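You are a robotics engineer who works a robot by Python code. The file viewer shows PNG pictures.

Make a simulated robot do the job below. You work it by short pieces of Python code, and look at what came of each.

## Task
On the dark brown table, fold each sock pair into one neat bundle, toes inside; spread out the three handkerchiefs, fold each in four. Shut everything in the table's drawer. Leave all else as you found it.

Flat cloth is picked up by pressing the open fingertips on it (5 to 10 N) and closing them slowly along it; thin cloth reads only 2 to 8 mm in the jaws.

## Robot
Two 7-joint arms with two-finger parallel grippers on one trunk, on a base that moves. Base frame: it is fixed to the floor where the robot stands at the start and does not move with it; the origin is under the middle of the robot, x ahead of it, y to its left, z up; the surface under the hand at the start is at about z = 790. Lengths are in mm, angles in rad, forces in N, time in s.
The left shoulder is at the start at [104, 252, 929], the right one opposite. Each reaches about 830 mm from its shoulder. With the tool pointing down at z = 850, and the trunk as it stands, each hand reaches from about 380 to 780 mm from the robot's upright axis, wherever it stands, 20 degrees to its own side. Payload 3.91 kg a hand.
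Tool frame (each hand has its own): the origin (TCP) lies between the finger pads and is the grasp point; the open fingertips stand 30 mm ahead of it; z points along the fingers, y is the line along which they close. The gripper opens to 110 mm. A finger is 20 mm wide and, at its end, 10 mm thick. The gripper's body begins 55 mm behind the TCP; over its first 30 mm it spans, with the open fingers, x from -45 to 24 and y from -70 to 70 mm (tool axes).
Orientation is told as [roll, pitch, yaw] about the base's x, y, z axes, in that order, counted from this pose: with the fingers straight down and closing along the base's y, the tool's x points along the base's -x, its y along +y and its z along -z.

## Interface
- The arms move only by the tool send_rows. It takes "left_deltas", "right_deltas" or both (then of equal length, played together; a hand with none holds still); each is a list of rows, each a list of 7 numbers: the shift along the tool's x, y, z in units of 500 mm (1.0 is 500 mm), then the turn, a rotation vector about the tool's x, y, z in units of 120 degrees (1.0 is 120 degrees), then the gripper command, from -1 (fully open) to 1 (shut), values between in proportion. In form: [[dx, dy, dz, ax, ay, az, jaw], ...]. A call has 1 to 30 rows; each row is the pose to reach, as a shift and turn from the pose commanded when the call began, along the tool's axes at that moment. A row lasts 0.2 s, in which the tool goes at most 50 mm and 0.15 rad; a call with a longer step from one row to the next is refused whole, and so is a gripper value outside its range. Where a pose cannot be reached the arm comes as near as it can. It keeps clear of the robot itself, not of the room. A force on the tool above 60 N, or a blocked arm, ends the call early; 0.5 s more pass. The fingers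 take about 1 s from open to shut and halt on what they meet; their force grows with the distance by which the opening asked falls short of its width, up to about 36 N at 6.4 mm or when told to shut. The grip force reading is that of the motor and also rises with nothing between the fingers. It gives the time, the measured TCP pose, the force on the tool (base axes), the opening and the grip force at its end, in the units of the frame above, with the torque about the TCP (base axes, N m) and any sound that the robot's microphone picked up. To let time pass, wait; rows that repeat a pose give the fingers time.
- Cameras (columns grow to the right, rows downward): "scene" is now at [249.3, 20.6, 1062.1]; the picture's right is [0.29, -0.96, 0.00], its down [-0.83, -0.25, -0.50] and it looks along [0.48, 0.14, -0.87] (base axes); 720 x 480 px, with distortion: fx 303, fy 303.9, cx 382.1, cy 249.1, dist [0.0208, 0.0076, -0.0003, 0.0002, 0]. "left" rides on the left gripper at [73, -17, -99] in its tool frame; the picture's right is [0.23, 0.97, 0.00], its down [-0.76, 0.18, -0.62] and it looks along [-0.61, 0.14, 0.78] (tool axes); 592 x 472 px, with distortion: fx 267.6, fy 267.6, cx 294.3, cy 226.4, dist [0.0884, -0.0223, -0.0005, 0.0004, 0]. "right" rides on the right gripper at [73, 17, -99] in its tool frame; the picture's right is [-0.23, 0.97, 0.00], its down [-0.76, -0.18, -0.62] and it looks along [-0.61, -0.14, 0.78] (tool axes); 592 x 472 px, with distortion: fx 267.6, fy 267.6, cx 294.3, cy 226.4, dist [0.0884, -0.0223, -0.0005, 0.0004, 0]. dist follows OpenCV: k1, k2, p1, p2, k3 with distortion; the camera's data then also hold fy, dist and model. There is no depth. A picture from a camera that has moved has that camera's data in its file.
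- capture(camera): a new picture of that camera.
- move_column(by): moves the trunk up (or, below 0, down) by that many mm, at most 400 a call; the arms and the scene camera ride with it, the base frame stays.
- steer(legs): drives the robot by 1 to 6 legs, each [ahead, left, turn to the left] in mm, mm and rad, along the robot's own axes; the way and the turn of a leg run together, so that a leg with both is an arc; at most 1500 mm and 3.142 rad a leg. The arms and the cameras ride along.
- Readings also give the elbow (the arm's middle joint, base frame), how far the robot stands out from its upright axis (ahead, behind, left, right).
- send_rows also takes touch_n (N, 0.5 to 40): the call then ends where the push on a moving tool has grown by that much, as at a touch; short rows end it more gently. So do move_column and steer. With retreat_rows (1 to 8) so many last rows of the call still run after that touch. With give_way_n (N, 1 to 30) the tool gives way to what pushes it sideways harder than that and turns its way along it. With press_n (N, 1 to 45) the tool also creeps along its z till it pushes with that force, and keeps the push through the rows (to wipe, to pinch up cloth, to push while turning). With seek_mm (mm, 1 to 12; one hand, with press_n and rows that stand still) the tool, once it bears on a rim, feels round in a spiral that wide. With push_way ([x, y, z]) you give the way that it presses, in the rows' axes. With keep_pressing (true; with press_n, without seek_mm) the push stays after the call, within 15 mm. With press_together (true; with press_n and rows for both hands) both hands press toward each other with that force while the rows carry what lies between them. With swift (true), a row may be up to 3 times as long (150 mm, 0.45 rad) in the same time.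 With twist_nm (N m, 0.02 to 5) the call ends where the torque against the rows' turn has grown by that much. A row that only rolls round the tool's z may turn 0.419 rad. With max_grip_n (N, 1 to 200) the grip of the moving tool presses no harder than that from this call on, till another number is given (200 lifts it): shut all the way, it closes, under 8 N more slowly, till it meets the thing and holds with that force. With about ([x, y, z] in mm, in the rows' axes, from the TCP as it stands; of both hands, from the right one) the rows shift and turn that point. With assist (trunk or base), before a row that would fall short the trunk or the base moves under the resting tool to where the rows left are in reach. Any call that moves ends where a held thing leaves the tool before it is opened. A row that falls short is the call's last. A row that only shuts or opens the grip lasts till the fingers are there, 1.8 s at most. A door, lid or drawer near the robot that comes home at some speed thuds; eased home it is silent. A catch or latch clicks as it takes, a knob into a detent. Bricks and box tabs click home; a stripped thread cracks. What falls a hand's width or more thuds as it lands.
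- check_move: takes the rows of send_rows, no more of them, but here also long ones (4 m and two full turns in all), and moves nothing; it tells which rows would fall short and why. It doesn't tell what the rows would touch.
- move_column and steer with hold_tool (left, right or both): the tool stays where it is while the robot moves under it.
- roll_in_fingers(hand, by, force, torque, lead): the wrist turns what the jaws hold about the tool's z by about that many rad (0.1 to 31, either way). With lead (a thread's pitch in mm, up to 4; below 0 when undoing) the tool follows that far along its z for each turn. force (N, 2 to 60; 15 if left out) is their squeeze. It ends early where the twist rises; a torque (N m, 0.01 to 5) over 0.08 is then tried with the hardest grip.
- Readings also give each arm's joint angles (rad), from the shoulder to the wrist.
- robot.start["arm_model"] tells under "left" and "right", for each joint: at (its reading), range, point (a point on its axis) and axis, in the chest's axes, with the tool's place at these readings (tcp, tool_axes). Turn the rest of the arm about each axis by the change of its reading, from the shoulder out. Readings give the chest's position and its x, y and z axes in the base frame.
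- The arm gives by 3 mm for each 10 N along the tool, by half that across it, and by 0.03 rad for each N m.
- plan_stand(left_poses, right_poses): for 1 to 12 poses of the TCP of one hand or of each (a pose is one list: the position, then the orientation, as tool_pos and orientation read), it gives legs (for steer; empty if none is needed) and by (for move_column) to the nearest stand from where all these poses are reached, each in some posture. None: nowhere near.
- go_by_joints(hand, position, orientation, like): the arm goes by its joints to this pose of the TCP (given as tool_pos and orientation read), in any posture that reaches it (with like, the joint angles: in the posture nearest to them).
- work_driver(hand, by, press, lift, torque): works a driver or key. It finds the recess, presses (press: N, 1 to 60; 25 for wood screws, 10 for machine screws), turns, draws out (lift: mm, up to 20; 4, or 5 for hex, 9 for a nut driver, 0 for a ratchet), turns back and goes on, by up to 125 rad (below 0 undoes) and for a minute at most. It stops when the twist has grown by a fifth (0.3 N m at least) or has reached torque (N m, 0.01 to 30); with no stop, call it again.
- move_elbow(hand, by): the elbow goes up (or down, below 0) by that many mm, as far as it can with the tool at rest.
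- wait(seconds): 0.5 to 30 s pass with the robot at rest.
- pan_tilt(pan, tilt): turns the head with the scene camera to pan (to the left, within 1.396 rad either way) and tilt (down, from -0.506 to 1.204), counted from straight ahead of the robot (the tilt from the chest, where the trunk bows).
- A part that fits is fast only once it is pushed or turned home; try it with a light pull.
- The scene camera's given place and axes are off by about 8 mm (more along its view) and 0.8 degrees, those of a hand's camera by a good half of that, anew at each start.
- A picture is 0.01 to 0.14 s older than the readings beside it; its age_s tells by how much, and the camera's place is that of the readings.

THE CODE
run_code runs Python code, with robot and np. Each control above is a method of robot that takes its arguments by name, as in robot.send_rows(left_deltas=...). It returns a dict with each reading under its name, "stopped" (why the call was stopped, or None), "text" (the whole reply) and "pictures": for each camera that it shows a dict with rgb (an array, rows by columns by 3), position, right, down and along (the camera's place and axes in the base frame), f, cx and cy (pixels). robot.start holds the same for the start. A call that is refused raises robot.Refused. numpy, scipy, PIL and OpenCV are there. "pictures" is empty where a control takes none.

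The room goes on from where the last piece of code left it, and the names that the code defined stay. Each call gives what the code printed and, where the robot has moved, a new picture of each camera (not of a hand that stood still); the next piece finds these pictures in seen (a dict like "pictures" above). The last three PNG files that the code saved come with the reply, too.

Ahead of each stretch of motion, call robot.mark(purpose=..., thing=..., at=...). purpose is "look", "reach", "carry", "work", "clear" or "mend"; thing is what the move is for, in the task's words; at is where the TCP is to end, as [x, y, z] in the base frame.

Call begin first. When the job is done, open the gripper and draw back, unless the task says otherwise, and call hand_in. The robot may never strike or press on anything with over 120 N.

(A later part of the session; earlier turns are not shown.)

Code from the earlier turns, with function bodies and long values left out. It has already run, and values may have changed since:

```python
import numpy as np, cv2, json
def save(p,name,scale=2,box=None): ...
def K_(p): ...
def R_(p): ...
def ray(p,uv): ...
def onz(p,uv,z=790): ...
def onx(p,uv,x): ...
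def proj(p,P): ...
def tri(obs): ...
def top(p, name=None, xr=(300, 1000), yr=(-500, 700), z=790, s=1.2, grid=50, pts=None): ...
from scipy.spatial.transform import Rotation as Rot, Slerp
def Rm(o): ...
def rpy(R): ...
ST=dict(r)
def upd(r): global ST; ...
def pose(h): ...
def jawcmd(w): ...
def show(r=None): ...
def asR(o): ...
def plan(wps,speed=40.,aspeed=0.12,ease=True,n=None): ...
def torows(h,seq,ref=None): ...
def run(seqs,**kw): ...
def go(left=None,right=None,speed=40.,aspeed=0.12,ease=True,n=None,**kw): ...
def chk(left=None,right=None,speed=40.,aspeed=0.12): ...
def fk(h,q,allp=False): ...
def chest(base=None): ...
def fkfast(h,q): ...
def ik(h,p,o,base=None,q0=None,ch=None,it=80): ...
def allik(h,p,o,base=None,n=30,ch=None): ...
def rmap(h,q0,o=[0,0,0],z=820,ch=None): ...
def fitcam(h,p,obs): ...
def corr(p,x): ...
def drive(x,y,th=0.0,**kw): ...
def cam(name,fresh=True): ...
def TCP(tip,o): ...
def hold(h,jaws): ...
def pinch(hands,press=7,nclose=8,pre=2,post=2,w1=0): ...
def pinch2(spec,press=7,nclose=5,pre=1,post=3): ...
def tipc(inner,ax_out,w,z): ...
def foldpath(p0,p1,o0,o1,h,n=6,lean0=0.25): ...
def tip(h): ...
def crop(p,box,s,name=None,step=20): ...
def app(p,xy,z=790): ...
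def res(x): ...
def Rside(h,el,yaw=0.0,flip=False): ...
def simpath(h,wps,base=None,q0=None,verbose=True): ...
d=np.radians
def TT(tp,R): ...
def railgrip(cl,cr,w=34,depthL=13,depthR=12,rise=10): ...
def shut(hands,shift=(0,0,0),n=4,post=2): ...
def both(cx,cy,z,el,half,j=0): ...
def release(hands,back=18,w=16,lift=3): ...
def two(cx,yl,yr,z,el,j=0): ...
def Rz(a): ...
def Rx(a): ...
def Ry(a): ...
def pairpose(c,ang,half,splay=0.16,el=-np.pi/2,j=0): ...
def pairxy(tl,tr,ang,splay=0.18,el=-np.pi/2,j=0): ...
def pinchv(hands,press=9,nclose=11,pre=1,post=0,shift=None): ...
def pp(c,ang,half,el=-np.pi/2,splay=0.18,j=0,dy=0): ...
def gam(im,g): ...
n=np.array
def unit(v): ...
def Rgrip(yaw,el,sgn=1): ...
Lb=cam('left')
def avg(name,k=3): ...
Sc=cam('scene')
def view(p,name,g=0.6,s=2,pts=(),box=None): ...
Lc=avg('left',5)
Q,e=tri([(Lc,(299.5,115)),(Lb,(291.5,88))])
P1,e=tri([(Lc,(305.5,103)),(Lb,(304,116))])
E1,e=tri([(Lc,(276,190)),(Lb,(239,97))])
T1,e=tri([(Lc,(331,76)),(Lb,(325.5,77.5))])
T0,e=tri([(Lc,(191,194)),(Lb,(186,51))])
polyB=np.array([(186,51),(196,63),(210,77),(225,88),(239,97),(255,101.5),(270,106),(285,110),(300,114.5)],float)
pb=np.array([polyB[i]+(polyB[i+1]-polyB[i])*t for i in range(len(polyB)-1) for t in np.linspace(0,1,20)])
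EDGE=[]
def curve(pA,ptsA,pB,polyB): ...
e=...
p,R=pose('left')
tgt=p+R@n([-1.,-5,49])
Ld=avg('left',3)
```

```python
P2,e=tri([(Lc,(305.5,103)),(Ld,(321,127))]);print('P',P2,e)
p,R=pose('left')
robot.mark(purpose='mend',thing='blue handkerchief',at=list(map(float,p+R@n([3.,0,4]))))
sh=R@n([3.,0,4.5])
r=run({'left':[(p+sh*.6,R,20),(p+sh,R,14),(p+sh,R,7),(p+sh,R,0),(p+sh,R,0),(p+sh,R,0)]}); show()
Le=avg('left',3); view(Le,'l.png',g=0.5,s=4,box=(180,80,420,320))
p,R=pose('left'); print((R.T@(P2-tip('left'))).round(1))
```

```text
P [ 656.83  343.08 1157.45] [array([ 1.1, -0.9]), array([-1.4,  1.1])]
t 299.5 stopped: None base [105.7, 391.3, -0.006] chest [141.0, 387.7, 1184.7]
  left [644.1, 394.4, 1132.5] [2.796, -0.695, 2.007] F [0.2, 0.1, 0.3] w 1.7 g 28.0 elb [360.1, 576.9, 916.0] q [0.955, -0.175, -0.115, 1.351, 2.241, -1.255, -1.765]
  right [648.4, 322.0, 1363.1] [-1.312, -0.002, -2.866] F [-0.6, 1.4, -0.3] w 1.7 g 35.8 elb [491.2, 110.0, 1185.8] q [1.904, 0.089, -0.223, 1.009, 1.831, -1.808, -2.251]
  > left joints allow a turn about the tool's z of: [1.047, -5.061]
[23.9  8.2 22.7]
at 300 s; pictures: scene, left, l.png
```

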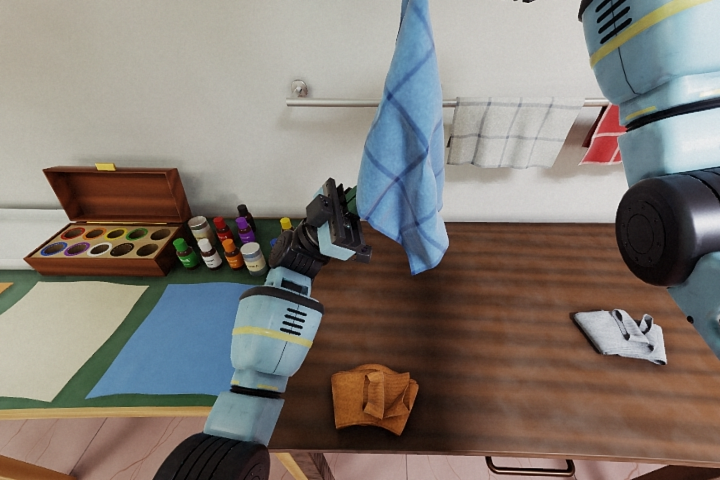

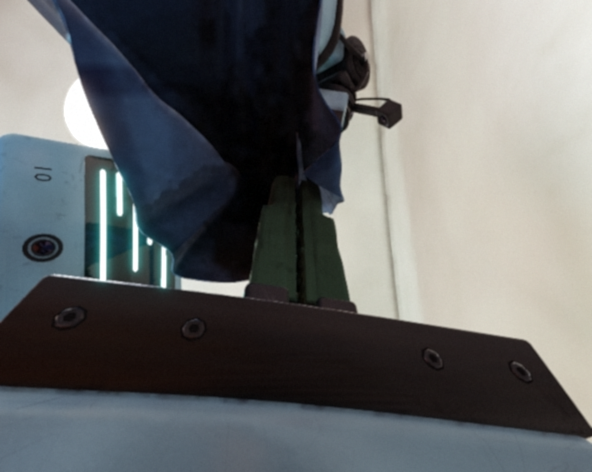

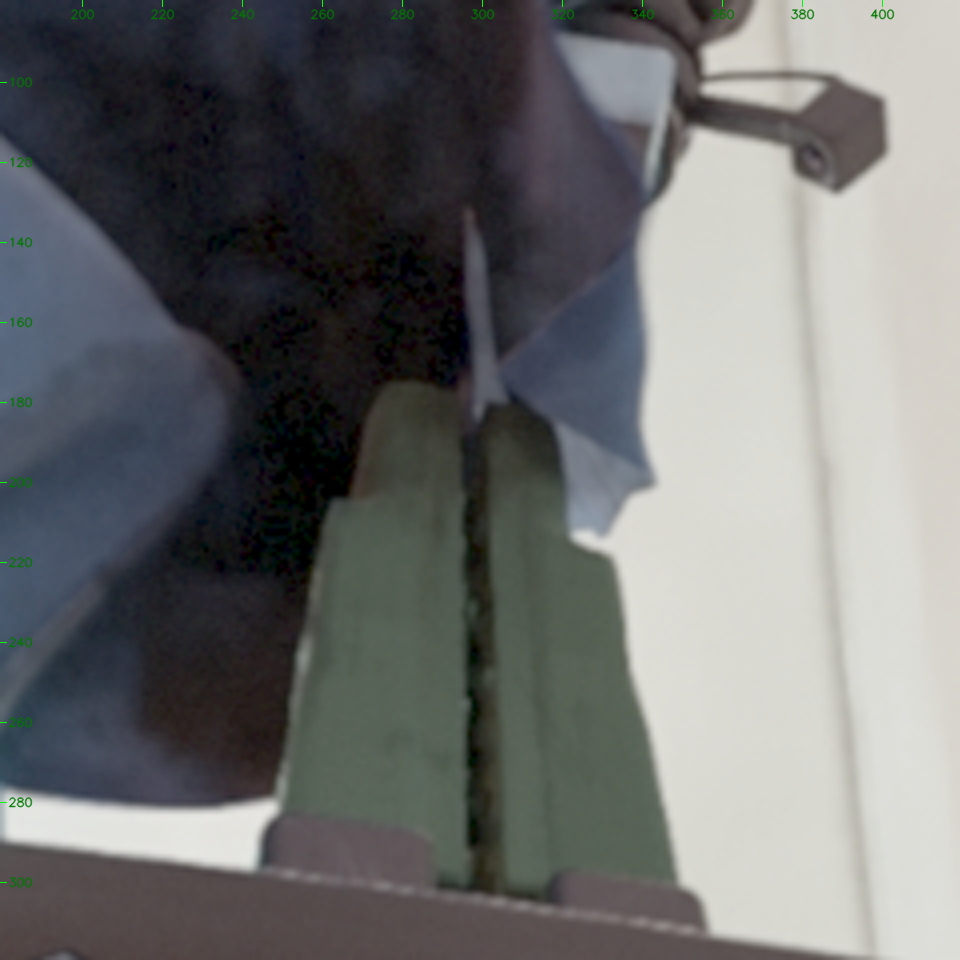

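```python
pL,RLg=pose('left'); pR,RRg=pose('right'); tL=tip('left'); tR=tip('right'); print(tL,tR,np.linalg.norm(tL-tR))
RL1=Rot.from_rotvec(n([0.64,-0.69,0])/0.94*0).as_matrix()@Rside('left',d(0),-0.85)
RR1=Rside('right',d(-15),1.35)
print('rot',np.degrees(Rot.from_matrix(RL1@RLg.T).magnitude()),Rot.from_matrix(RL1@RLg.T).as_rotvec())
sL=Slerp([0,1],Rot.from_matrix([RLg,RL1])); sR=Slerp([0,1],Rot.from_matrix([RRg,RR1]))
m0=(tL+tR)/2; m1=n([560,391,1190.]); a0=np.arctan2(tL[1]-tR[1],tR[2]-tL[2])
WL=[];WR=[]
for t in (0.25,0.5,0.75,1):
    a=a0+(np.pi/2-a0)*t; m=m0+(m1-m0)*t; hl=100
    e=n([0,np.sin(a),-np.cos(a)])*hl
    WL.append((TT(m+e,sL(t).as_matrix()),sL(t).as_matrix(),0)); WR.append((TT(m-e,sR(t).as_matrix()),sR(t).as_matrix(),0))
simpath('left',[(a,b) for a,b,c in WL]); simpath('right',[(a,b) for a,b,c in WR]); c=chk(left=WL,right=WR)
```

```text
[ 642.53  373.72 1154.18] [ 640.49  349.9  1355.42] 202.65832375601914
rot 103.65901873627845 [ 1.09 -0.88  1.15]
   left [ 620.  441. 1135.] err 0.0 dq 0.07 q [ 0.88  0.02 -0.11  1.67  2.03 -1.15 -1.78] elb [342. 641. 896.] wr [ 613.  605. 1038.]
   left [ 594.  479. 1147.] err 0.0 dq 0.06 q [ 0.82  0.2  -0.09  1.98  1.77 -1.05 -1.74] elb [325. 703. 893.] wr [ 555.  657. 1093.]
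   left [ 567.  504. 1168.] err 0.0 dq 0.08 q [ 0.81  0.37 -0.08  2.26  1.41 -0.99 -1.6 ] elb [315. 755. 904.] wr [ 485.  674. 1148.]
   left [ 540.  514. 1190.] err 11.8 dq 0.09 q [ 0.88  0.49 -0.14  2.47  0.98 -1.06 -1.44] elb [328. 790. 930.] wr [ 428.  659. 1191.]
   right [ 626.  294. 1335.] err 0.0 dq 0.18 q [ 1.73  0.19 -0.19  1.35  1.81 -1.73 -2.08] elb [ 483.   77. 1129.] wr [ 653.  113. 1384.]
   right [ 602.  273. 1297.] err 0.0 dq 0.1 q [ 1.55  0.27 -0.15  1.64  1.77 -1.66 -1.96] elb [ 464.   48. 1075.] wr [ 607.   89. 1346.]
   right [ 578.  261. 1249.] err 0.0 dq 0.09 q [ 1.36  0.34 -0.11  1.89  1.7  -1.59 -1.88] elb [ 433.   26. 1022.] wr [ 560.   79. 1299.]
   right [ 554.  263. 1198.] err 0.0 dq 0.08 q [ 1.15  0.37 -0.08  2.12  1.58 -1.51 -1.82] elb [392.  14. 972.] wr [ 513.   84. 1247.]
18 rows: every row is in reach
at 300 s; pictures: scene
```

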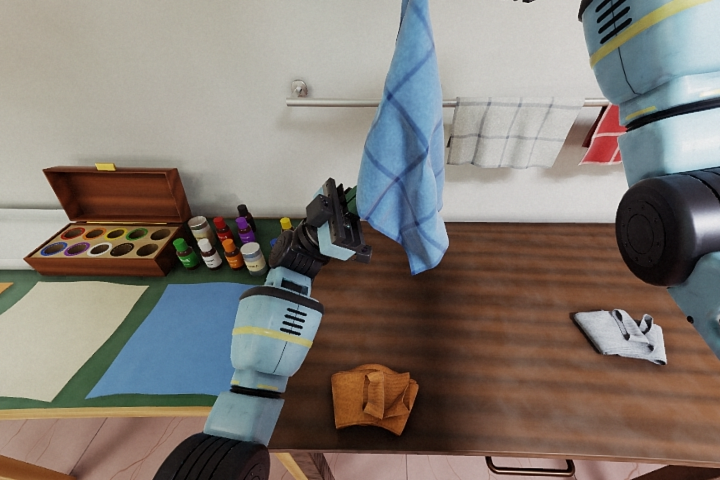

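```python
RL1=Rside('left',d(-18),-0.9); RR1=Rside('right',d(-28),1.3)
sL=Slerp([0,1],Rot.from_matrix([RLg,RL1])); sR=Slerp([0,1],Rot.from_matrix([RRg,RR1]))
m1=n([610,391,1185.]); WL=[];WR=[]
for t in (0.25,0.5,0.75,1):
    a=a0+(np.pi/2-a0)*t; m=m0+(m1-m0)*t; hl=100
    e=n([0,np.sin(a),-np.cos(a)])*hl
    WL.append((TT(m+e,sL(t).as_matrix()),sL(t).as_matrix(),0)); WR.append((TT(m-e,sR(t).as_matrix()),sR(t).as_matrix(),0))
simpath('left',[(a,b) for a,b,c in WL]); simpath('right',[(a,b) for a,b,c in WR]); c=chk(left=WL,right=WR)
if 'every row' in c['text']:
    robot.mark(purpose='work',thing='blue handkerchief',at=list(map(float,WL[-1][0])))
    r=go(left=WL,right=WR,speed=22,aspeed=0.1); show()
    S=cam('scene'); view(S,'s.png',g=1)
```

```text
left [ 634.  442. 1135.] err 0.3 dq 0.05 q [ 0.95  0.06 -0.13  1.59  2.04 -1.21 -1.75] elb [363. 653. 911.] wr [ 635.  612. 1051.]
   left [ 622.  481. 1149.] err 0.3 dq 0.05 q [ 0.98  0.27 -0.14  1.83  1.8  -1.17 -1.68] elb [365. 724. 926.] wr [ 596.  667. 1123.]
   left [ 607.  505. 1171.] err 0.0 dq 0.06 q [ 1.06  0.46 -0.19  2.06  1.5  -1.17 -1.55] elb [370. 782. 959.] wr [ 540.  681. 1196.]
   left [ 592.  513. 1194.] err 0.0 dq 0.07 q [ 1.21  0.58 -0.3   2.26  1.15 -1.3  -1.39] elb [ 389.  813. 1004.] wr [ 480.  655. 1253.]
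   right [ 638.  295. 1335.] err 0.0 dq 0.14 q [ 1.78  0.19 -0.22  1.27  1.79 -1.77 -2.11] elb [ 485.   78. 1145.] wr [ 664.  116. 1394.]
   right [ 626.  274. 1297.] err 0.0 dq 0.12 q [ 1.65  0.28 -0.22  1.51  1.73 -1.72 -1.99] elb [ 472.   48. 1105.] wr [ 628.   97. 1367.]
   right [ 614.  263. 1251.] err 0.0 dq 0.11 q [ 1.51  0.36 -0.22  1.72  1.64 -1.67 -1.9 ] elb [ 451.   23. 1064.] wr [ 592.   92. 1330.]
   right [ 603.  265. 1199.] err 0.0 dq 0.07 q [ 1.36  0.41 -0.25  1.92  1.5  -1.61 -1.81] elb [ 427.    7. 1026.] wr [ 558.  104. 1288.]
18 rows: every row is in reach
t 304.8 stopped: None base [105.7, 391.3, -0.006] chest [141.0, 387.7, 1184.7]
  left [593.1, 513.6, 1194.5] [1.251, -0.004, -2.473] F [0.1, 0.1, 0.0] w 1.7 g 28.0 elb [388.9, 815.1, 1006.0] q [1.218, 0.586, -0.304, 2.255, 1.155, -1.295, -1.384]
  right [603.3, 265.3, 1198.9] [-1.079, 0.002, 2.877] F [0.5, 1.3, -0.1] w 1.7 g 36.0 elb [428.1, 9.0, 1025.8] q [1.363, 0.407, -0.243, 1.913, 1.504, -1.62, -1.813]
  > left joints allow a turn about the tool's z of: [1.745, -4.887]
  > right joints allow a turn about the tool's z of: [4.887, -1.047]
at 305 s; pictures: scene, right, left, s.png
```

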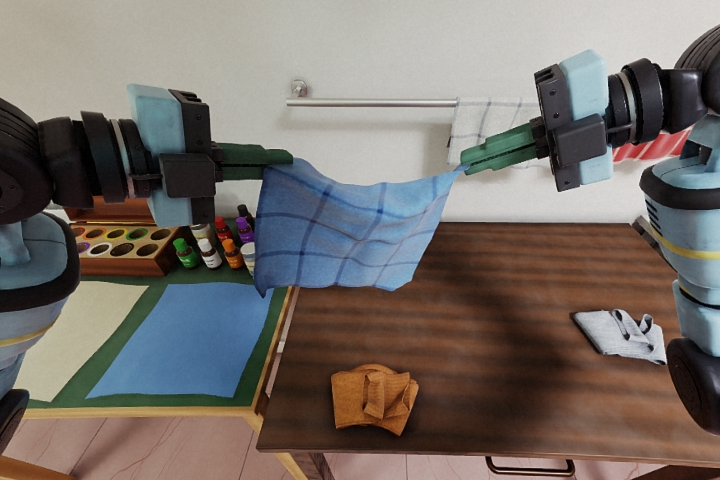

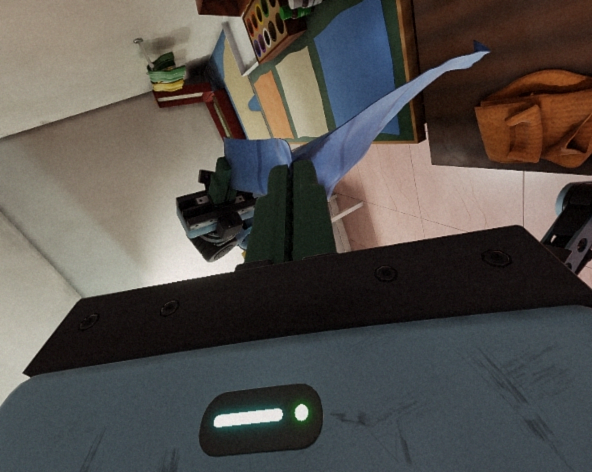

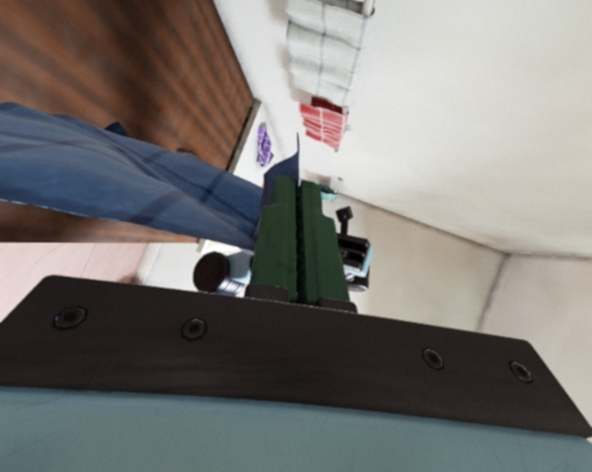

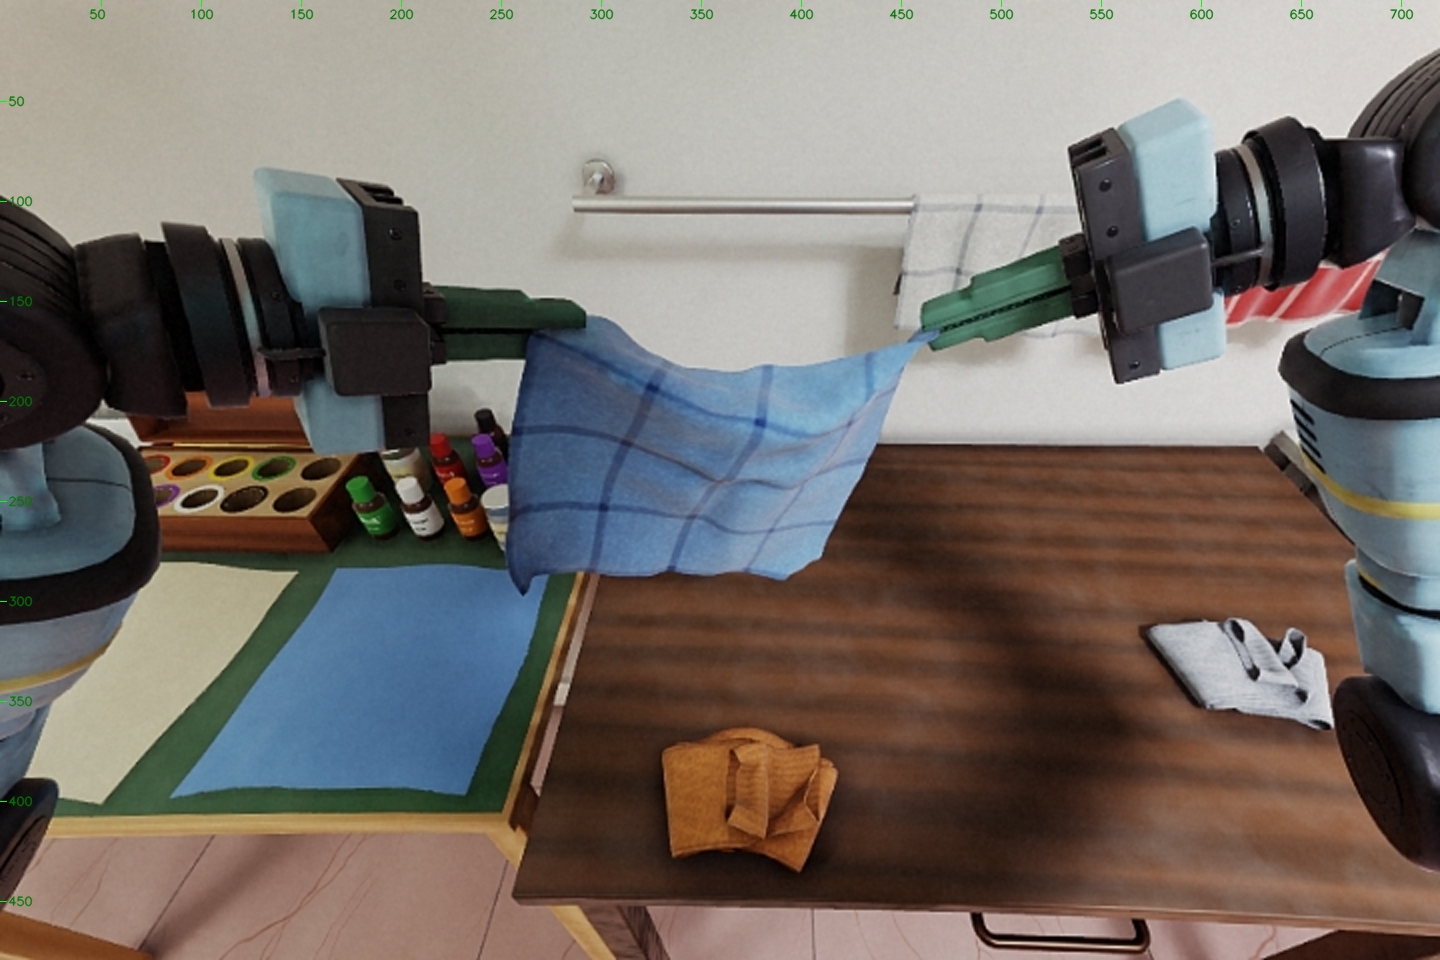

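```python
S=avg('scene',3); view(S,'s.png',g=0.8,s=5,box=(240,130,510,310),pts=[tip('left'),tip('right')])
Rr=avg('right',3); view(Rr,'r.png',g=0.6,s=4,box=(190,20,510,260),pts=[tip('left'),tip('right')])
Ll=avg('left',3); view(Ll,'l.png',g=0.6,s=3,box=(0,80,380,300),pts=[tip('left'),tip('right')])
```

```text
at 306 s; pictures: s.png, r.png, l.png
```

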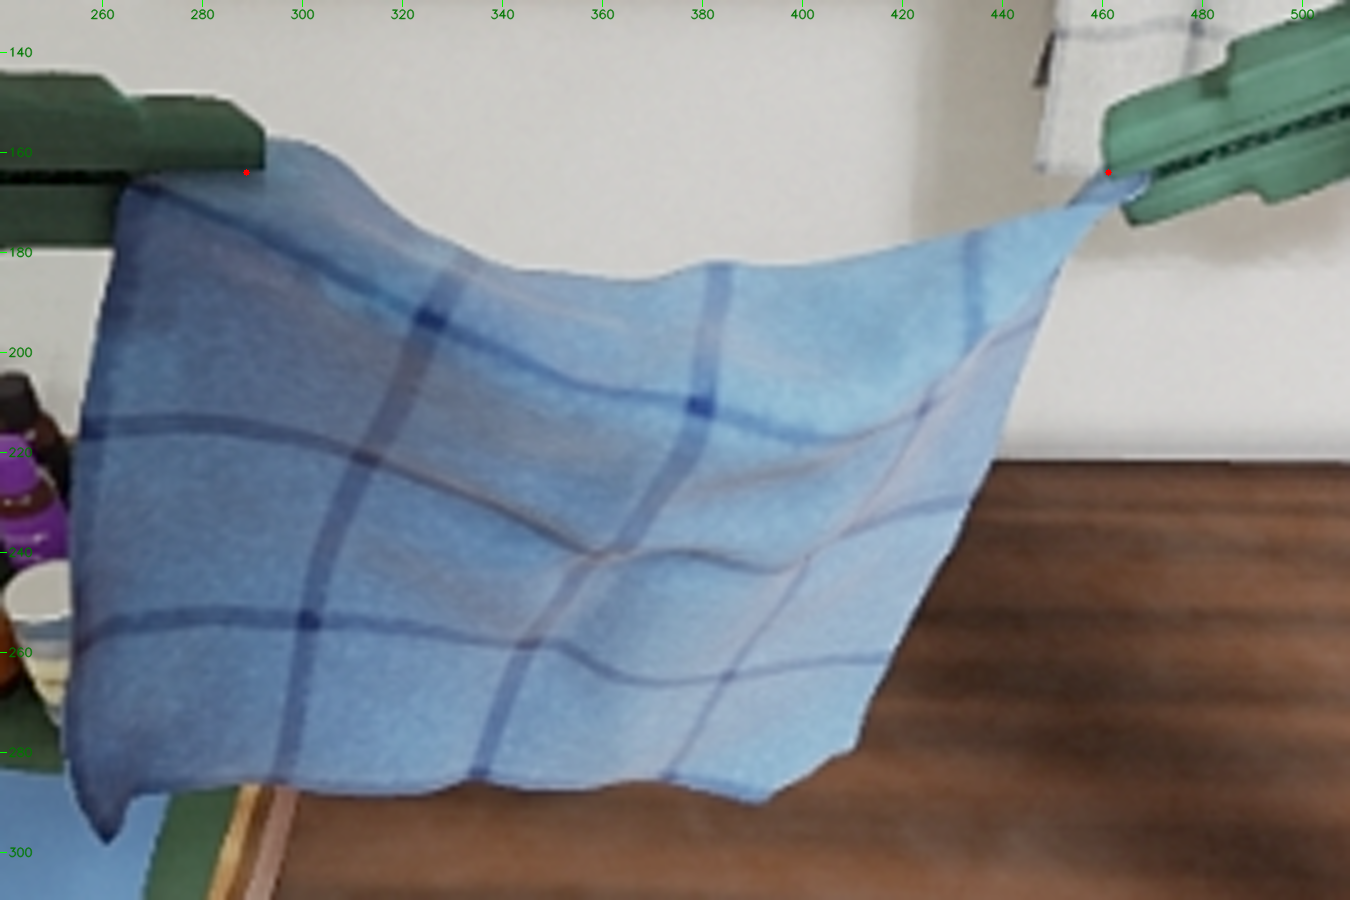

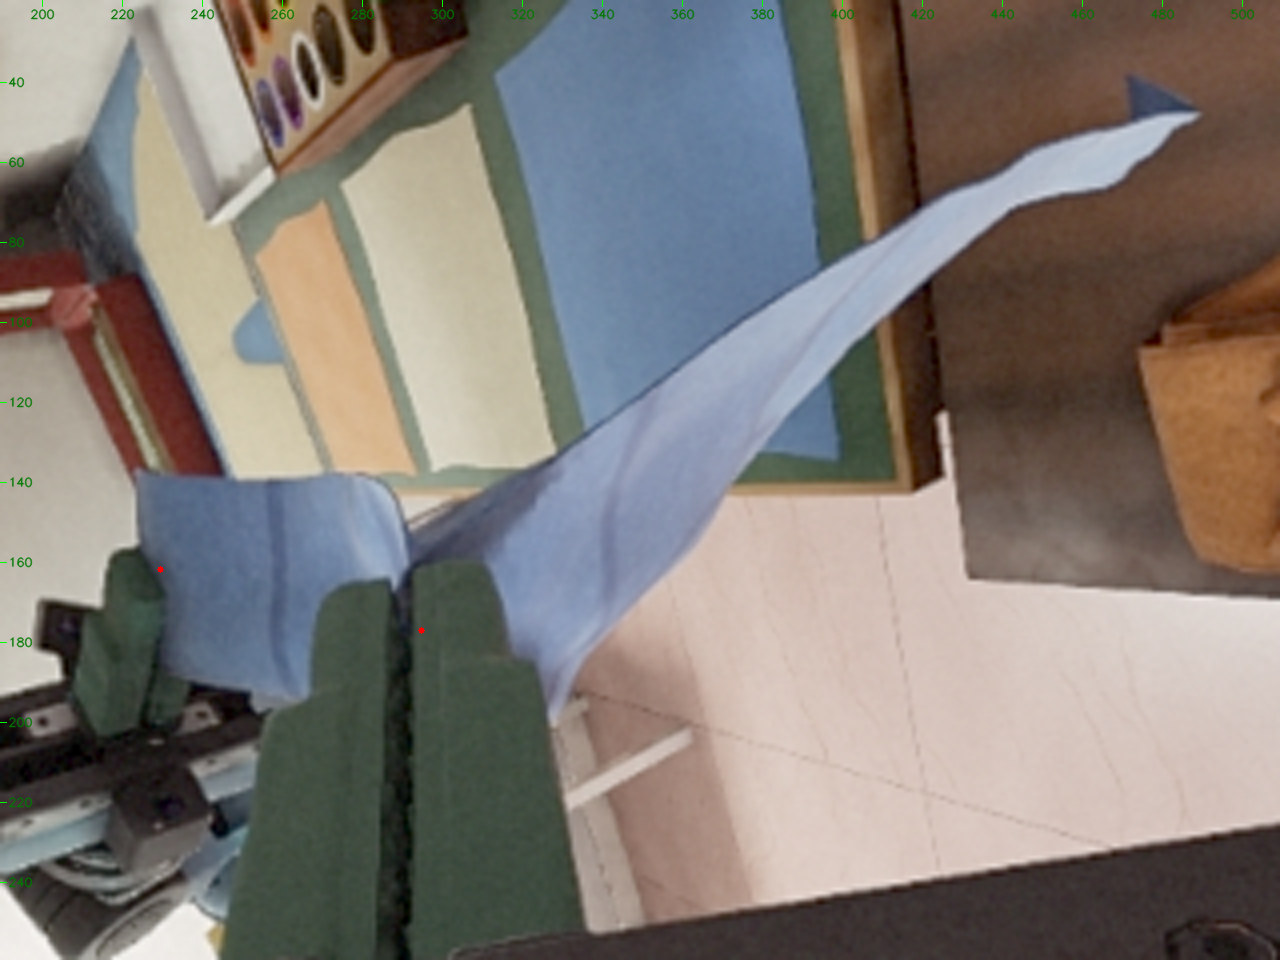

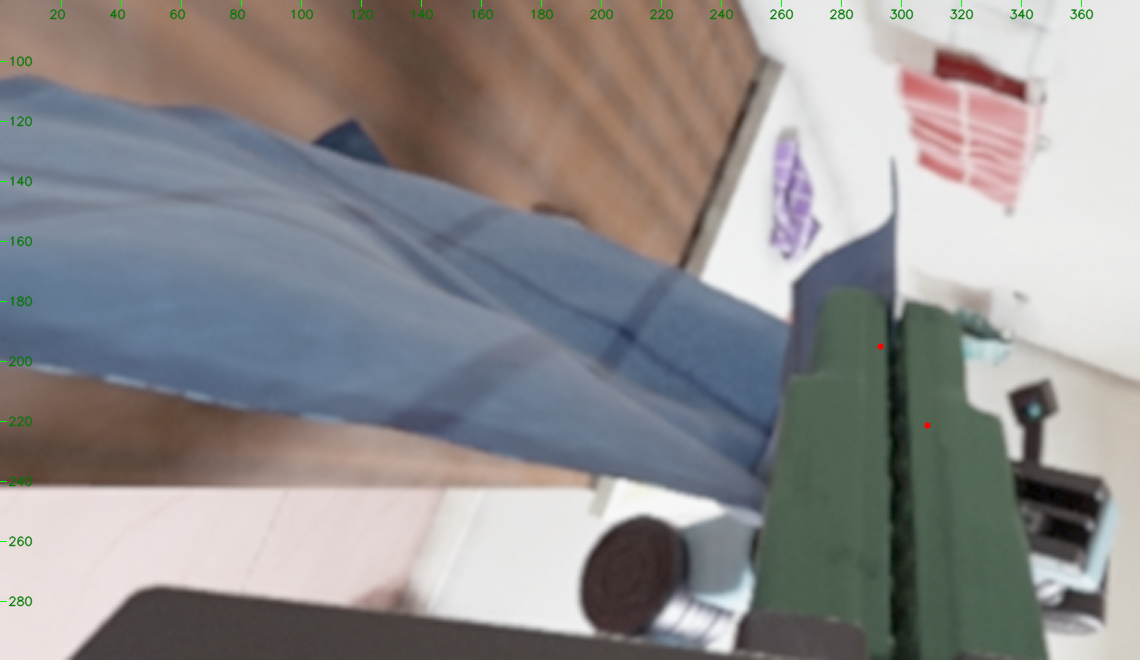

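```python
robot.mark(purpose='carry',thing='blue handkerchief',at=[430.,250.,1045.])
r=drive(-70,128); show()
r=upd(robot.move_column(by=-150)); show()
S=cam('scene'); view(S,'s.png',g=1)
print(ST['chest axes'])
```

```text
t 309.0 stopped: None base [-66.1, 125.5, -0.003] chest [-31.5, 123.7, 1184.7]
  left [420.5, 249.7, 1195.0] [1.253, -0.003, -2.475] F [0.3, 0.0, 0.2] w 1.7 g 27.9 elb [217.0, 551.0, 1005.9] q [1.218, 0.586, -0.302, 2.253, 1.157, -1.293, -1.386]
  right [430.4, 1.0, 1199.4] [-1.08, 0.002, 2.869] F [0.5, 1.3, -0.2] w 1.7 g 35.7 elb [255.0, -255.0, 1026.0] q [1.361, 0.407, -0.243, 1.92, 1.499, -1.618, -1.805]
t 311.6 stopped: None base [-66.2, 125.3, -0.003] chest [0.6, 123.5, 1037.1]
  left [420.2, 249.9, 1045.9] [1.257, -0.004, -2.473] F [-0.1, 0.0, -0.2] w 1.7 g 28.0 elb [222.9, 610.1, 902.9] q [1.513, 0.827, -0.468, 2.358, 1.204, -1.094, -1.208]
  right [430.9, 0.3, 1050.7] [-1.082, 0.0, 2.866] F [0.5, 1.0, -0.1] w 1.7 g 36.0 elb [267.9, -300.0, 890.0] q [1.581, 0.564, -0.339, 2.033, 1.6, -1.473, -1.719]
[[0.8259, -0.0059, -0.5638], [0.0072, 1.0, 0.0], [0.5638, -0.0041, 0.8259]]
at 312 s; pictures: scene, right, left, s.png
```

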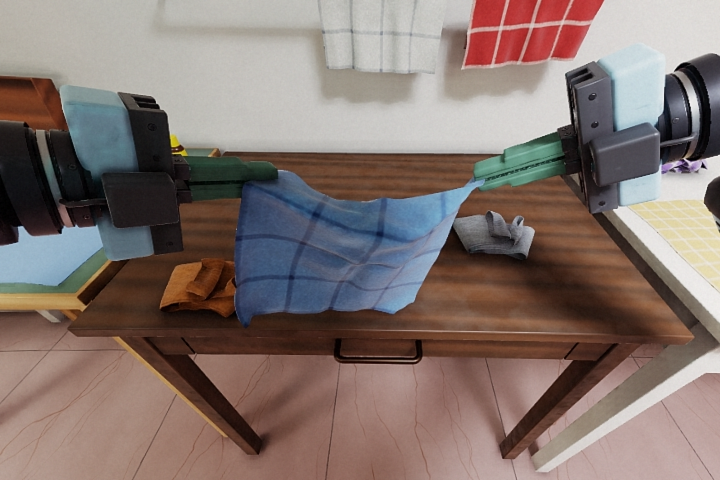

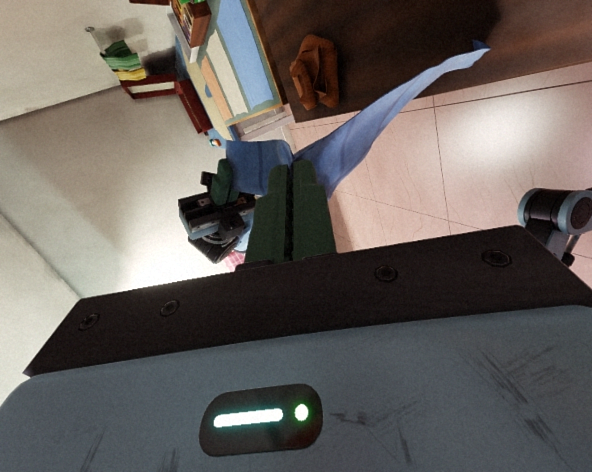

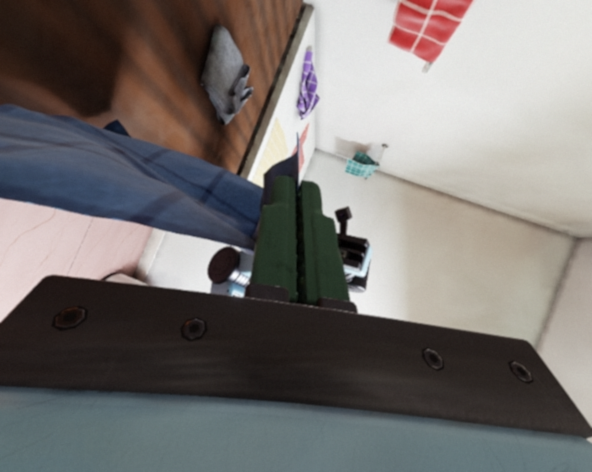

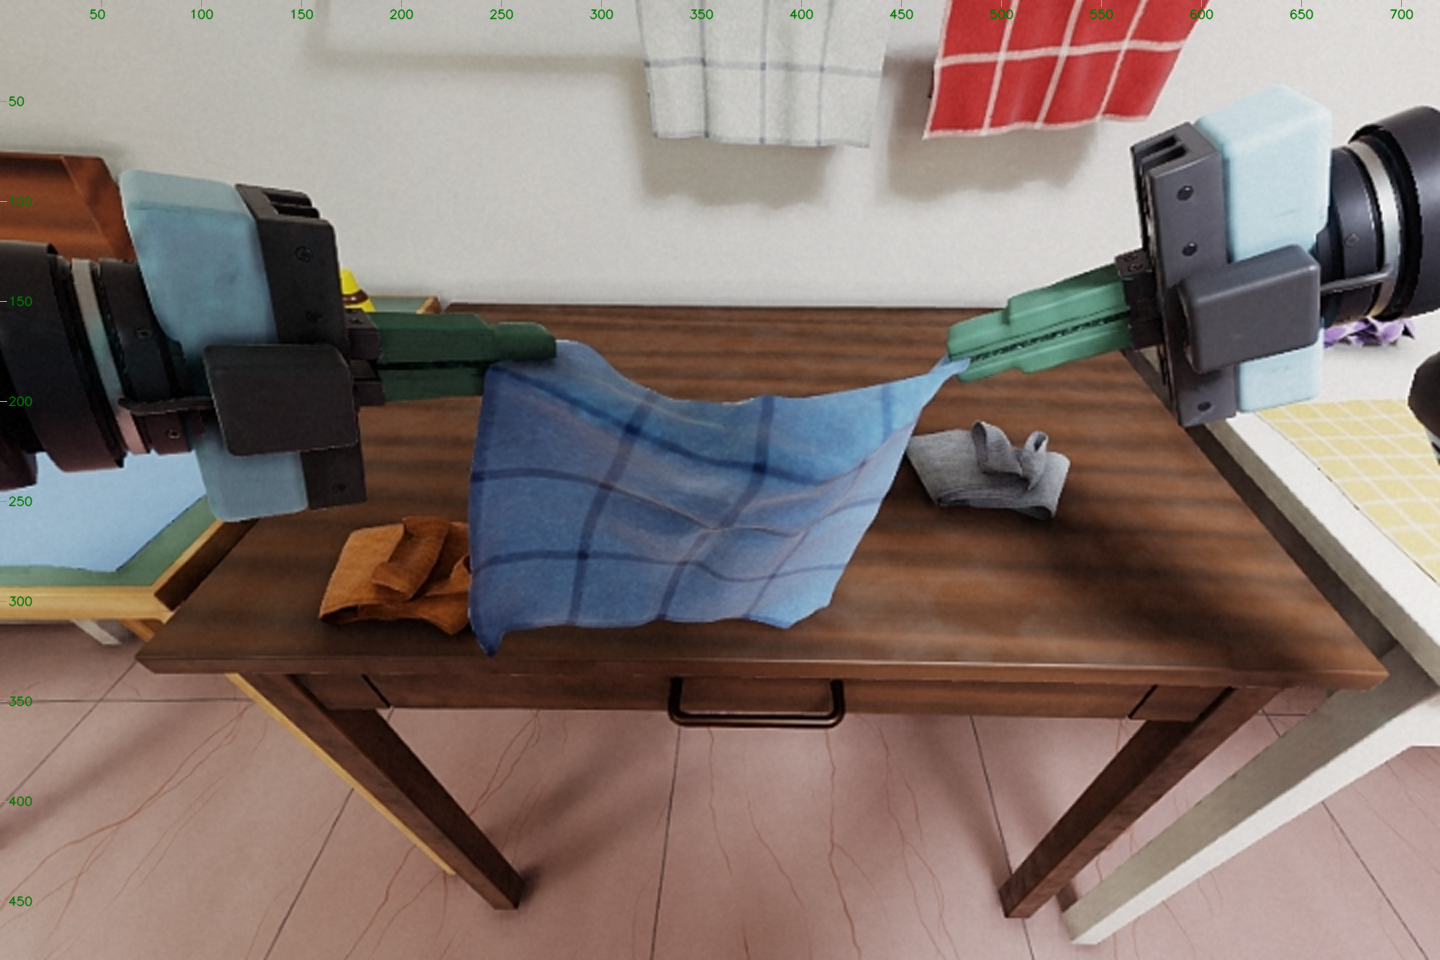

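```python
Sd1=avg('scene',3)
for nm,a,b in [('left bend',(338,358),(490,469)),('right bend',(418,360),(570,473)),('left foot',(338.5,340),(488.5,457)),('right foot',(419,341),(569,459))]:
    print(nm,*tri([(Sd1,a),(Sc,b)]))
print('edge',[onz(Sd1,uv,791.5).round(1) for uv in [(70,328),(200,329),(380,331),(550,334),(692,337)]])
def L_(x,y,z,el,yaw=-0.8): R=Rside('left',d(el),yaw); return (TT([x,y,z],R),R,0)
def R__(x,y,z,el,yaw=-0.3): R=Rside('right',d(el),yaw); return (TT([x,y,z],R),R,0)
AL=[L_(405,232,1050,-26),L_(380,236,1040,-35)]
AR=[R__(415,22,1058,-62,0.75),R__(390,16,1055,-88,-0.2)]
BL=[L_(380,239,985,-38),L_(490,239,935,-40),L_(560,240,870,-42),L_(595,240,822,-42),L_(630,240,808,-42)]
BR=[R__(390,12,1000,-90,-0.25),R__(505,12,948,-92),R__(578,11,878,-95),R__(612,11,822,-95),R__(645,11,802,-95)]
simpath('left',[(a,b) for a,b,c in AL+BL]); simpath('right',[(a,b) for a,b,c in AR+BR]); c=chk(left=AL+BL,right=AR+BR)
```

```text
left bend [417.09 194.21 706.68] [array([-0.5,  0.8]), array([ 0.4, -0.9])]
right bend [412.36  59.34 708.37] [array([-0.4,  0.6]), array([ 0.3, -0.6])]
left foot [432.81 195.65 729.75] [array([-2.3,  3.1]), array([ 1.6, -3.5])]
right foot [429.69  60.38 732.38] [array([-1.8,  2.6]), array([ 1.5, -2.7])]
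edge [array([428.2, 580.5, 791.5]), array([422.8, 391.8, 791.5]), array([416.7, 122. , 791.5]), array([ 411.3, -129.5,  791.5]), array([ 408.2, -328.4,  791.5])]
   left [ 386.  251. 1063.] err 0.0 dq 0.14 q [ 1.71  0.81 -0.51  2.44  1.22 -1.37 -0.97] elb [247. 605. 943.] wr [ 267.  374. 1146.]
   left [ 363.  254. 1057.] err 0.0 dq 0.08 q [ 1.82  0.8  -0.55  2.45  1.36 -1.52 -0.9 ] elb [258. 601. 967.] wr [ 255.  365. 1166.]
   left [ 364.  256. 1003.] err 7.7 dq 0.05 q [ 1.73  0.87 -0.64  2.47  1.29 -1.43 -0.94] elb [238. 616. 950.] wr [ 267.  363. 1124.]
   left [474. 255. 954.] err 0.0 dq 0.08 q [ 1.65  0.79 -0.76  2.15  1.16 -1.29 -1.22] elb [248. 595. 920.] wr [ 373.  360. 1076.]
   left [544. 256. 890.] err 0.0 dq 0.08 q [ 1.6   0.7  -0.83  1.87  1.11 -1.17 -1.43] elb [258. 571. 898.] wr [ 446.  357. 1017.]
   left [579. 256. 842.] err 0.0 dq 0.06 q [ 1.56  0.64 -0.87  1.71  1.09 -1.07 -1.55] elb [261. 555. 881.] wr [481. 357. 969.]
   left [614. 256. 828.] err 0.0 dq 0.09 q [ 1.59  0.57 -0.88  1.53  1.13 -1.03 -1.66] elb [275. 535. 881.] wr [516. 357. 955.]
   right [ 405.   12. 1084.] err 0.2 dq 0.12 q [ 2.12  0.47 -0.73  1.97  1.52 -1.97 -0.93] elb [ 320. -265. 1033.] wr [ 339.  -48. 1252.]
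   right [ 389.   16. 1085.] err 0.3 dq 0.1 q [ 2.53  0.45 -1.26  1.7   1.95 -1.97 -0.01] elb [ 303. -251. 1145.] wr [ 383.   18. 1275.]
   right [ 390.   12. 1030.] err 0.0 dq 0.04 q [ 2.44  0.5  -1.31  1.8   1.91 -1.89  0.06] elb [ 307. -266. 1115.] wr [ 390.   12. 1220.]
   right [506.  12. 978.] err 0.0 dq 0.09 q [ 2.34  0.37 -1.4   1.36  1.72 -1.84 -0.25] elb [ 329. -225. 1086.] wr [ 512.   10. 1168.]
   right [580.  10. 908.] err 0.0 dq 0.11 q [ 2.25  0.2  -1.47  0.92  1.64 -1.76 -0.55] elb [ 346. -169. 1055.] wr [ 596.    5. 1097.]
   right [614.  10. 852.] err 0.2 dq 0.14 q [ 2.18  0.06 -1.51  0.59  1.59 -1.67 -0.74] elb [ 349. -122. 1030.] wr [ 630.    5. 1041.]
   right [647.  10. 832.] err 25.8 dq 0.41 q [ 2.16 -0.17 -1.57  0.08  1.62 -1.63 -1.02] elb [ 349. -117. 1023.] wr [ 635.   -1. 1022.]
29 rows: right hand would fall short: row 28, 29 (row 28: the arm is stretched; short by 12.0 mm and 0.0 rad; the last pose is in reach with the trunk moved by -150.0 mm; with assist the robot looks for a place from which the rows are in reach)
at 312 s; pictures: scene
```

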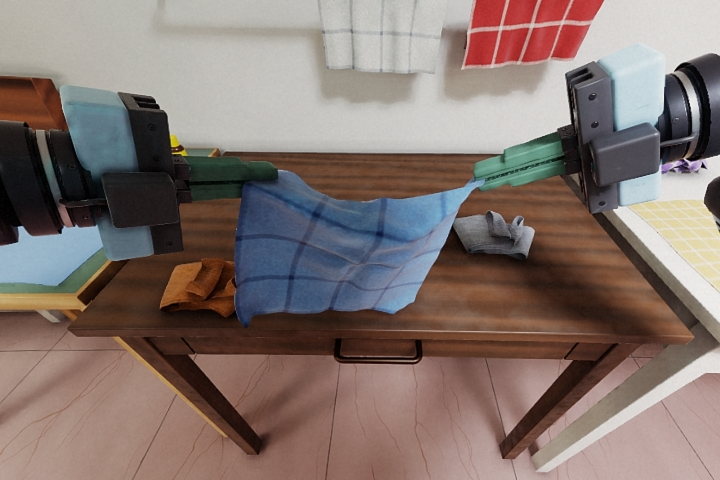

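```python
AL=[L_(405,232,1052,-28),L_(384,236,1040,-40),L_(382,237,990,-45,-0.75)]
AR=[R__(415,22,1060,-60,0.75),R__(392,16,1053,-82,-0.15),R__(390,15,1003,-82,-0.25)]
BL=[L_(490,239,935,-42),L_(560,240,870,-42),L_(595,240,822,-42),L_(630,240,808,-42)]
BR=[R__(505,13,948,-84),R__(578,12,878,-84),R__(612,11,822,-83),R__(643,11,802,-81)]
simpath('left',[(a,b) for a,b,c in AL+BL]); simpath('right',[(a,b) for a,b,c in AR+BR]); c=chk(left=AL+BL,right=AR+BR)
if 'every row' in c['text']:
    robot.mark(purpose='carry',thing='blue handkerchief',at=list(map(float,AL[-1][0])))
    r=go(left=AL,right=AR,speed=20,aspeed=0.11); show()
    S=avg('scene',2); view(S,'s.png',g=0.8,s=3,box=(180,60,600,400))
```

```text
left [ 387.  251. 1066.] err 0.0 dq 0.1 q [ 1.75  0.8  -0.53  2.42  1.26 -1.4  -0.96] elb [253. 602. 951.] wr [ 270.  371. 1155.]
   left [ 368.  252. 1059.] err 0.0 dq 0.07 q [ 1.89  0.76 -0.59  2.38  1.41 -1.59 -0.91] elb [270. 591. 980.] wr [ 267.  357. 1181.]
   left [ 366.  251. 1011.] err 0.0 dq 0.04 q [ 1.83  0.77 -0.68  2.44  1.33 -1.62 -0.85] elb [266. 592. 963.] wr [ 268.  343. 1146.]
   left [474. 255. 955.] err 0.0 dq 0.08 q [ 1.65  0.76 -0.74  2.13  1.17 -1.35 -1.23] elb [254. 588. 919.] wr [ 376.  356. 1082.]
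   left [544. 256. 890.] err 0.0 dq 0.07 q [ 1.58  0.69 -0.81  1.87  1.1  -1.19 -1.44] elb [258. 568. 893.] wr [ 446.  357. 1017.]
   left [579. 256. 842.] err 0.0 dq 0.06 q [ 1.54  0.63 -0.84  1.71  1.08 -1.08 -1.56] elb [260. 552. 876.] wr [481. 357. 969.]
   left [614. 256. 828.] err 0.0 dq 0.09 q [ 1.57  0.56 -0.85  1.53  1.11 -1.04 -1.67] elb [274. 532. 877.] wr [516. 357. 955.]
   right [ 404.   12. 1086.] err 0.0 dq 0.12 q [ 2.1   0.47 -0.7   2.    1.5  -1.97 -0.93] elb [ 320. -265. 1027.] wr [ 335.  -53. 1251.]
   right [ 388.   17. 1083.] err 0.2 dq 0.1 q [ 2.52  0.46 -1.23  1.78  1.86 -1.97 -0.02] elb [ 303. -253. 1141.] wr [ 362.   21. 1271.]
   right [ 386.   16. 1033.] err 0.0 dq 0.05 q [ 2.44  0.49 -1.28  1.89  1.8  -1.9   0.12] elb [ 307. -263. 1117.] wr [ 360.   23. 1221.]
   right [502.  14. 978.] err 0.0 dq 0.08 q [ 2.34  0.4  -1.39  1.49  1.6  -1.81 -0.18] elb [ 327. -233. 1085.] wr [ 483.   20. 1167.]
   right [575.  13. 908.] err 0.0 dq 0.08 q [ 2.24  0.29 -1.46  1.18  1.49 -1.68 -0.4 ] elb [ 341. -198. 1052.] wr [ 556.   19. 1097.]
   right [609.  12. 852.] err 0.0 dq 0.07 q [ 2.16  0.22 -1.5   1.    1.42 -1.56 -0.5 ] elb [ 346. -174. 1026.] wr [ 587.   19. 1040.]
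   right [639.  12. 832.] err 0.1 dq 0.11 q [ 2.14  0.13 -1.52  0.79  1.39 -1.49 -0.61] elb [ 349. -143. 1017.] wr [ 610.   21. 1019.]
28 rows: every row is in reach
t 316.9 stopped: None base [-66.1, 125.3, -0.003] chest [0.8, 123.4, 1036.6]
  left [367.0, 251.9, 1010.5] [0.782, -0.004, -2.321] F [0.1, 0.0, 0.0] w 1.7 g 28.0 elb [265.1, 593.0, 962.9] q [1.829, 0.773, -0.677, 2.433, 1.337, -1.616, -0.853]
  right [386.0, 16.3, 1031.0] [-0.143, 0.005, 1.326] F [0.7, -0.3, 0.1] w 1.7 g 35.8 elb [297.2, -267.9, 1139.9] q [2.541, 0.511, -1.4, 1.892, 1.854, -1.81, 0.089]
  > left joints allow a turn about the tool's z of: [2.094, -3.84]
  > right joints allow a turn about the tool's z of: [2.967, -3.142]
at 317 s; pictures: scene, right, left, s.png
```

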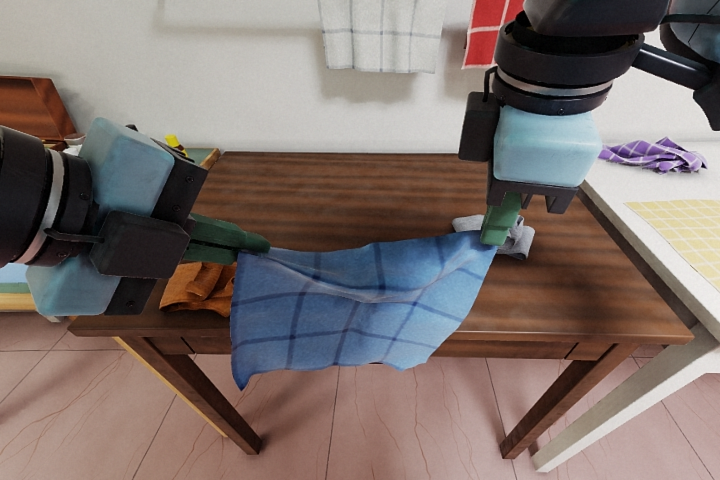

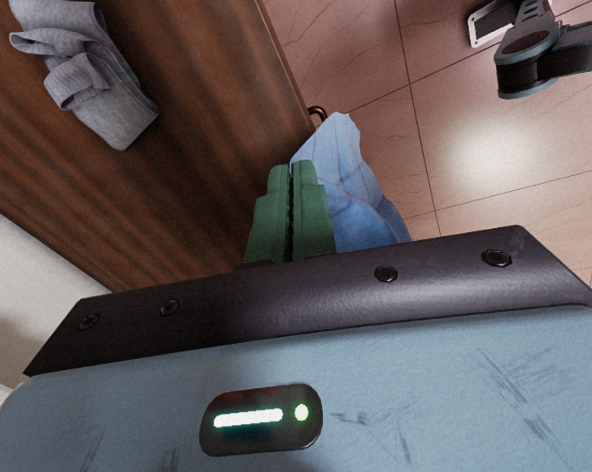

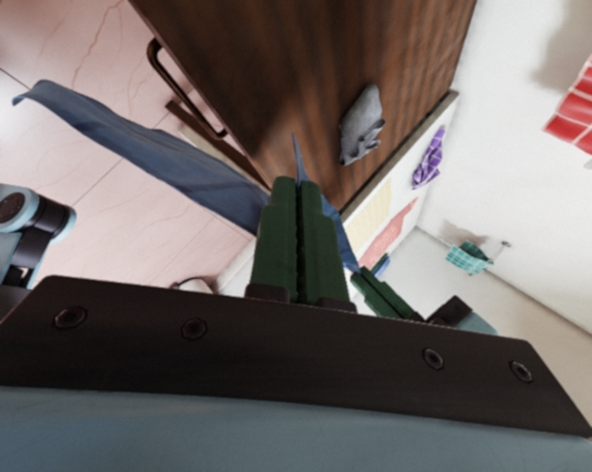

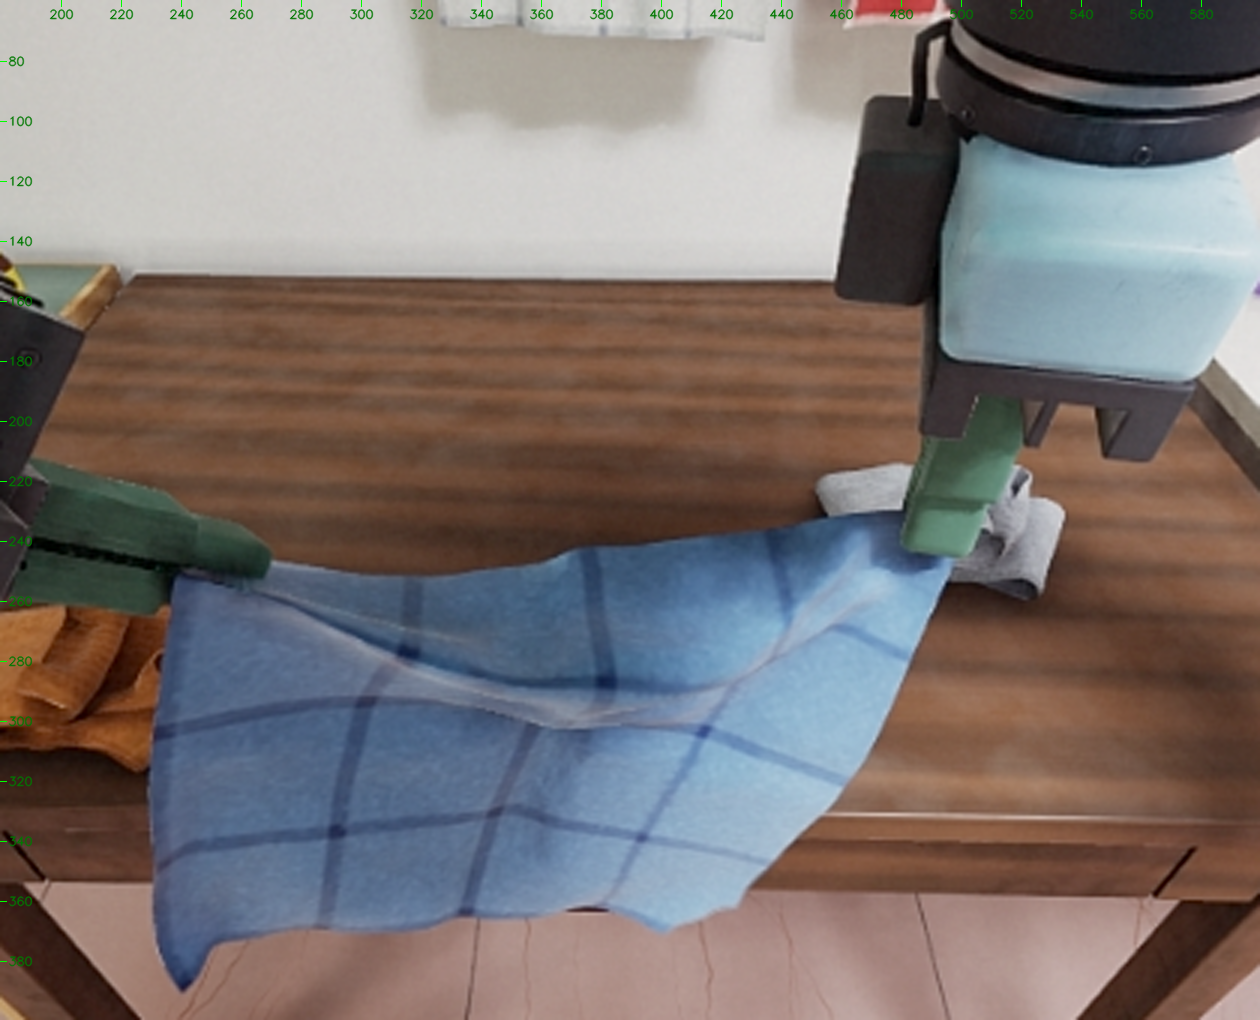

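```python
Ll=avg('left',2); Rr=avg('right',2)
print('O',*tri([(S,(240,390)),(Ll,(13,103))]))
for uv in [(288,369),(335,365),(380,363),(402,370),(426,362),(437,347),(462,321),(483,279),(496,248),(377,243),(437,236),(317,252)]:
    print(uv,np.round(onx(S,uv,385),0))
view(Rr,'r.png',g=0.7,s=5,box=(260,90,430,260))
print(tip('left'),tip('right'))
```

```text
O [316.83 283.56 830.73] [array([ 0.4, -0.4]), array([-1.2,  0. ])]
(288, 369) [385. 263. 738.]
(335, 365) [385. 190. 750.]
(380, 363) [385. 122. 755.]
(402, 370) [385.  88. 732.]
(426, 362) [385.  53. 758.]
(437, 347) [385.  42. 801.]
(462, 321) [385.  18. 864.]
(483, 279) [385.  10. 944.]
(496, 248) [385.   8. 989.]
(377, 243) [385. 124. 996.]
(437, 236) [ 385.   67. 1005.]
(317, 252) [385. 183. 985.]
[382.41 237.42 989.22] [ 390.11   15.12 1001.31]
at 317 s; pictures: r.png
```

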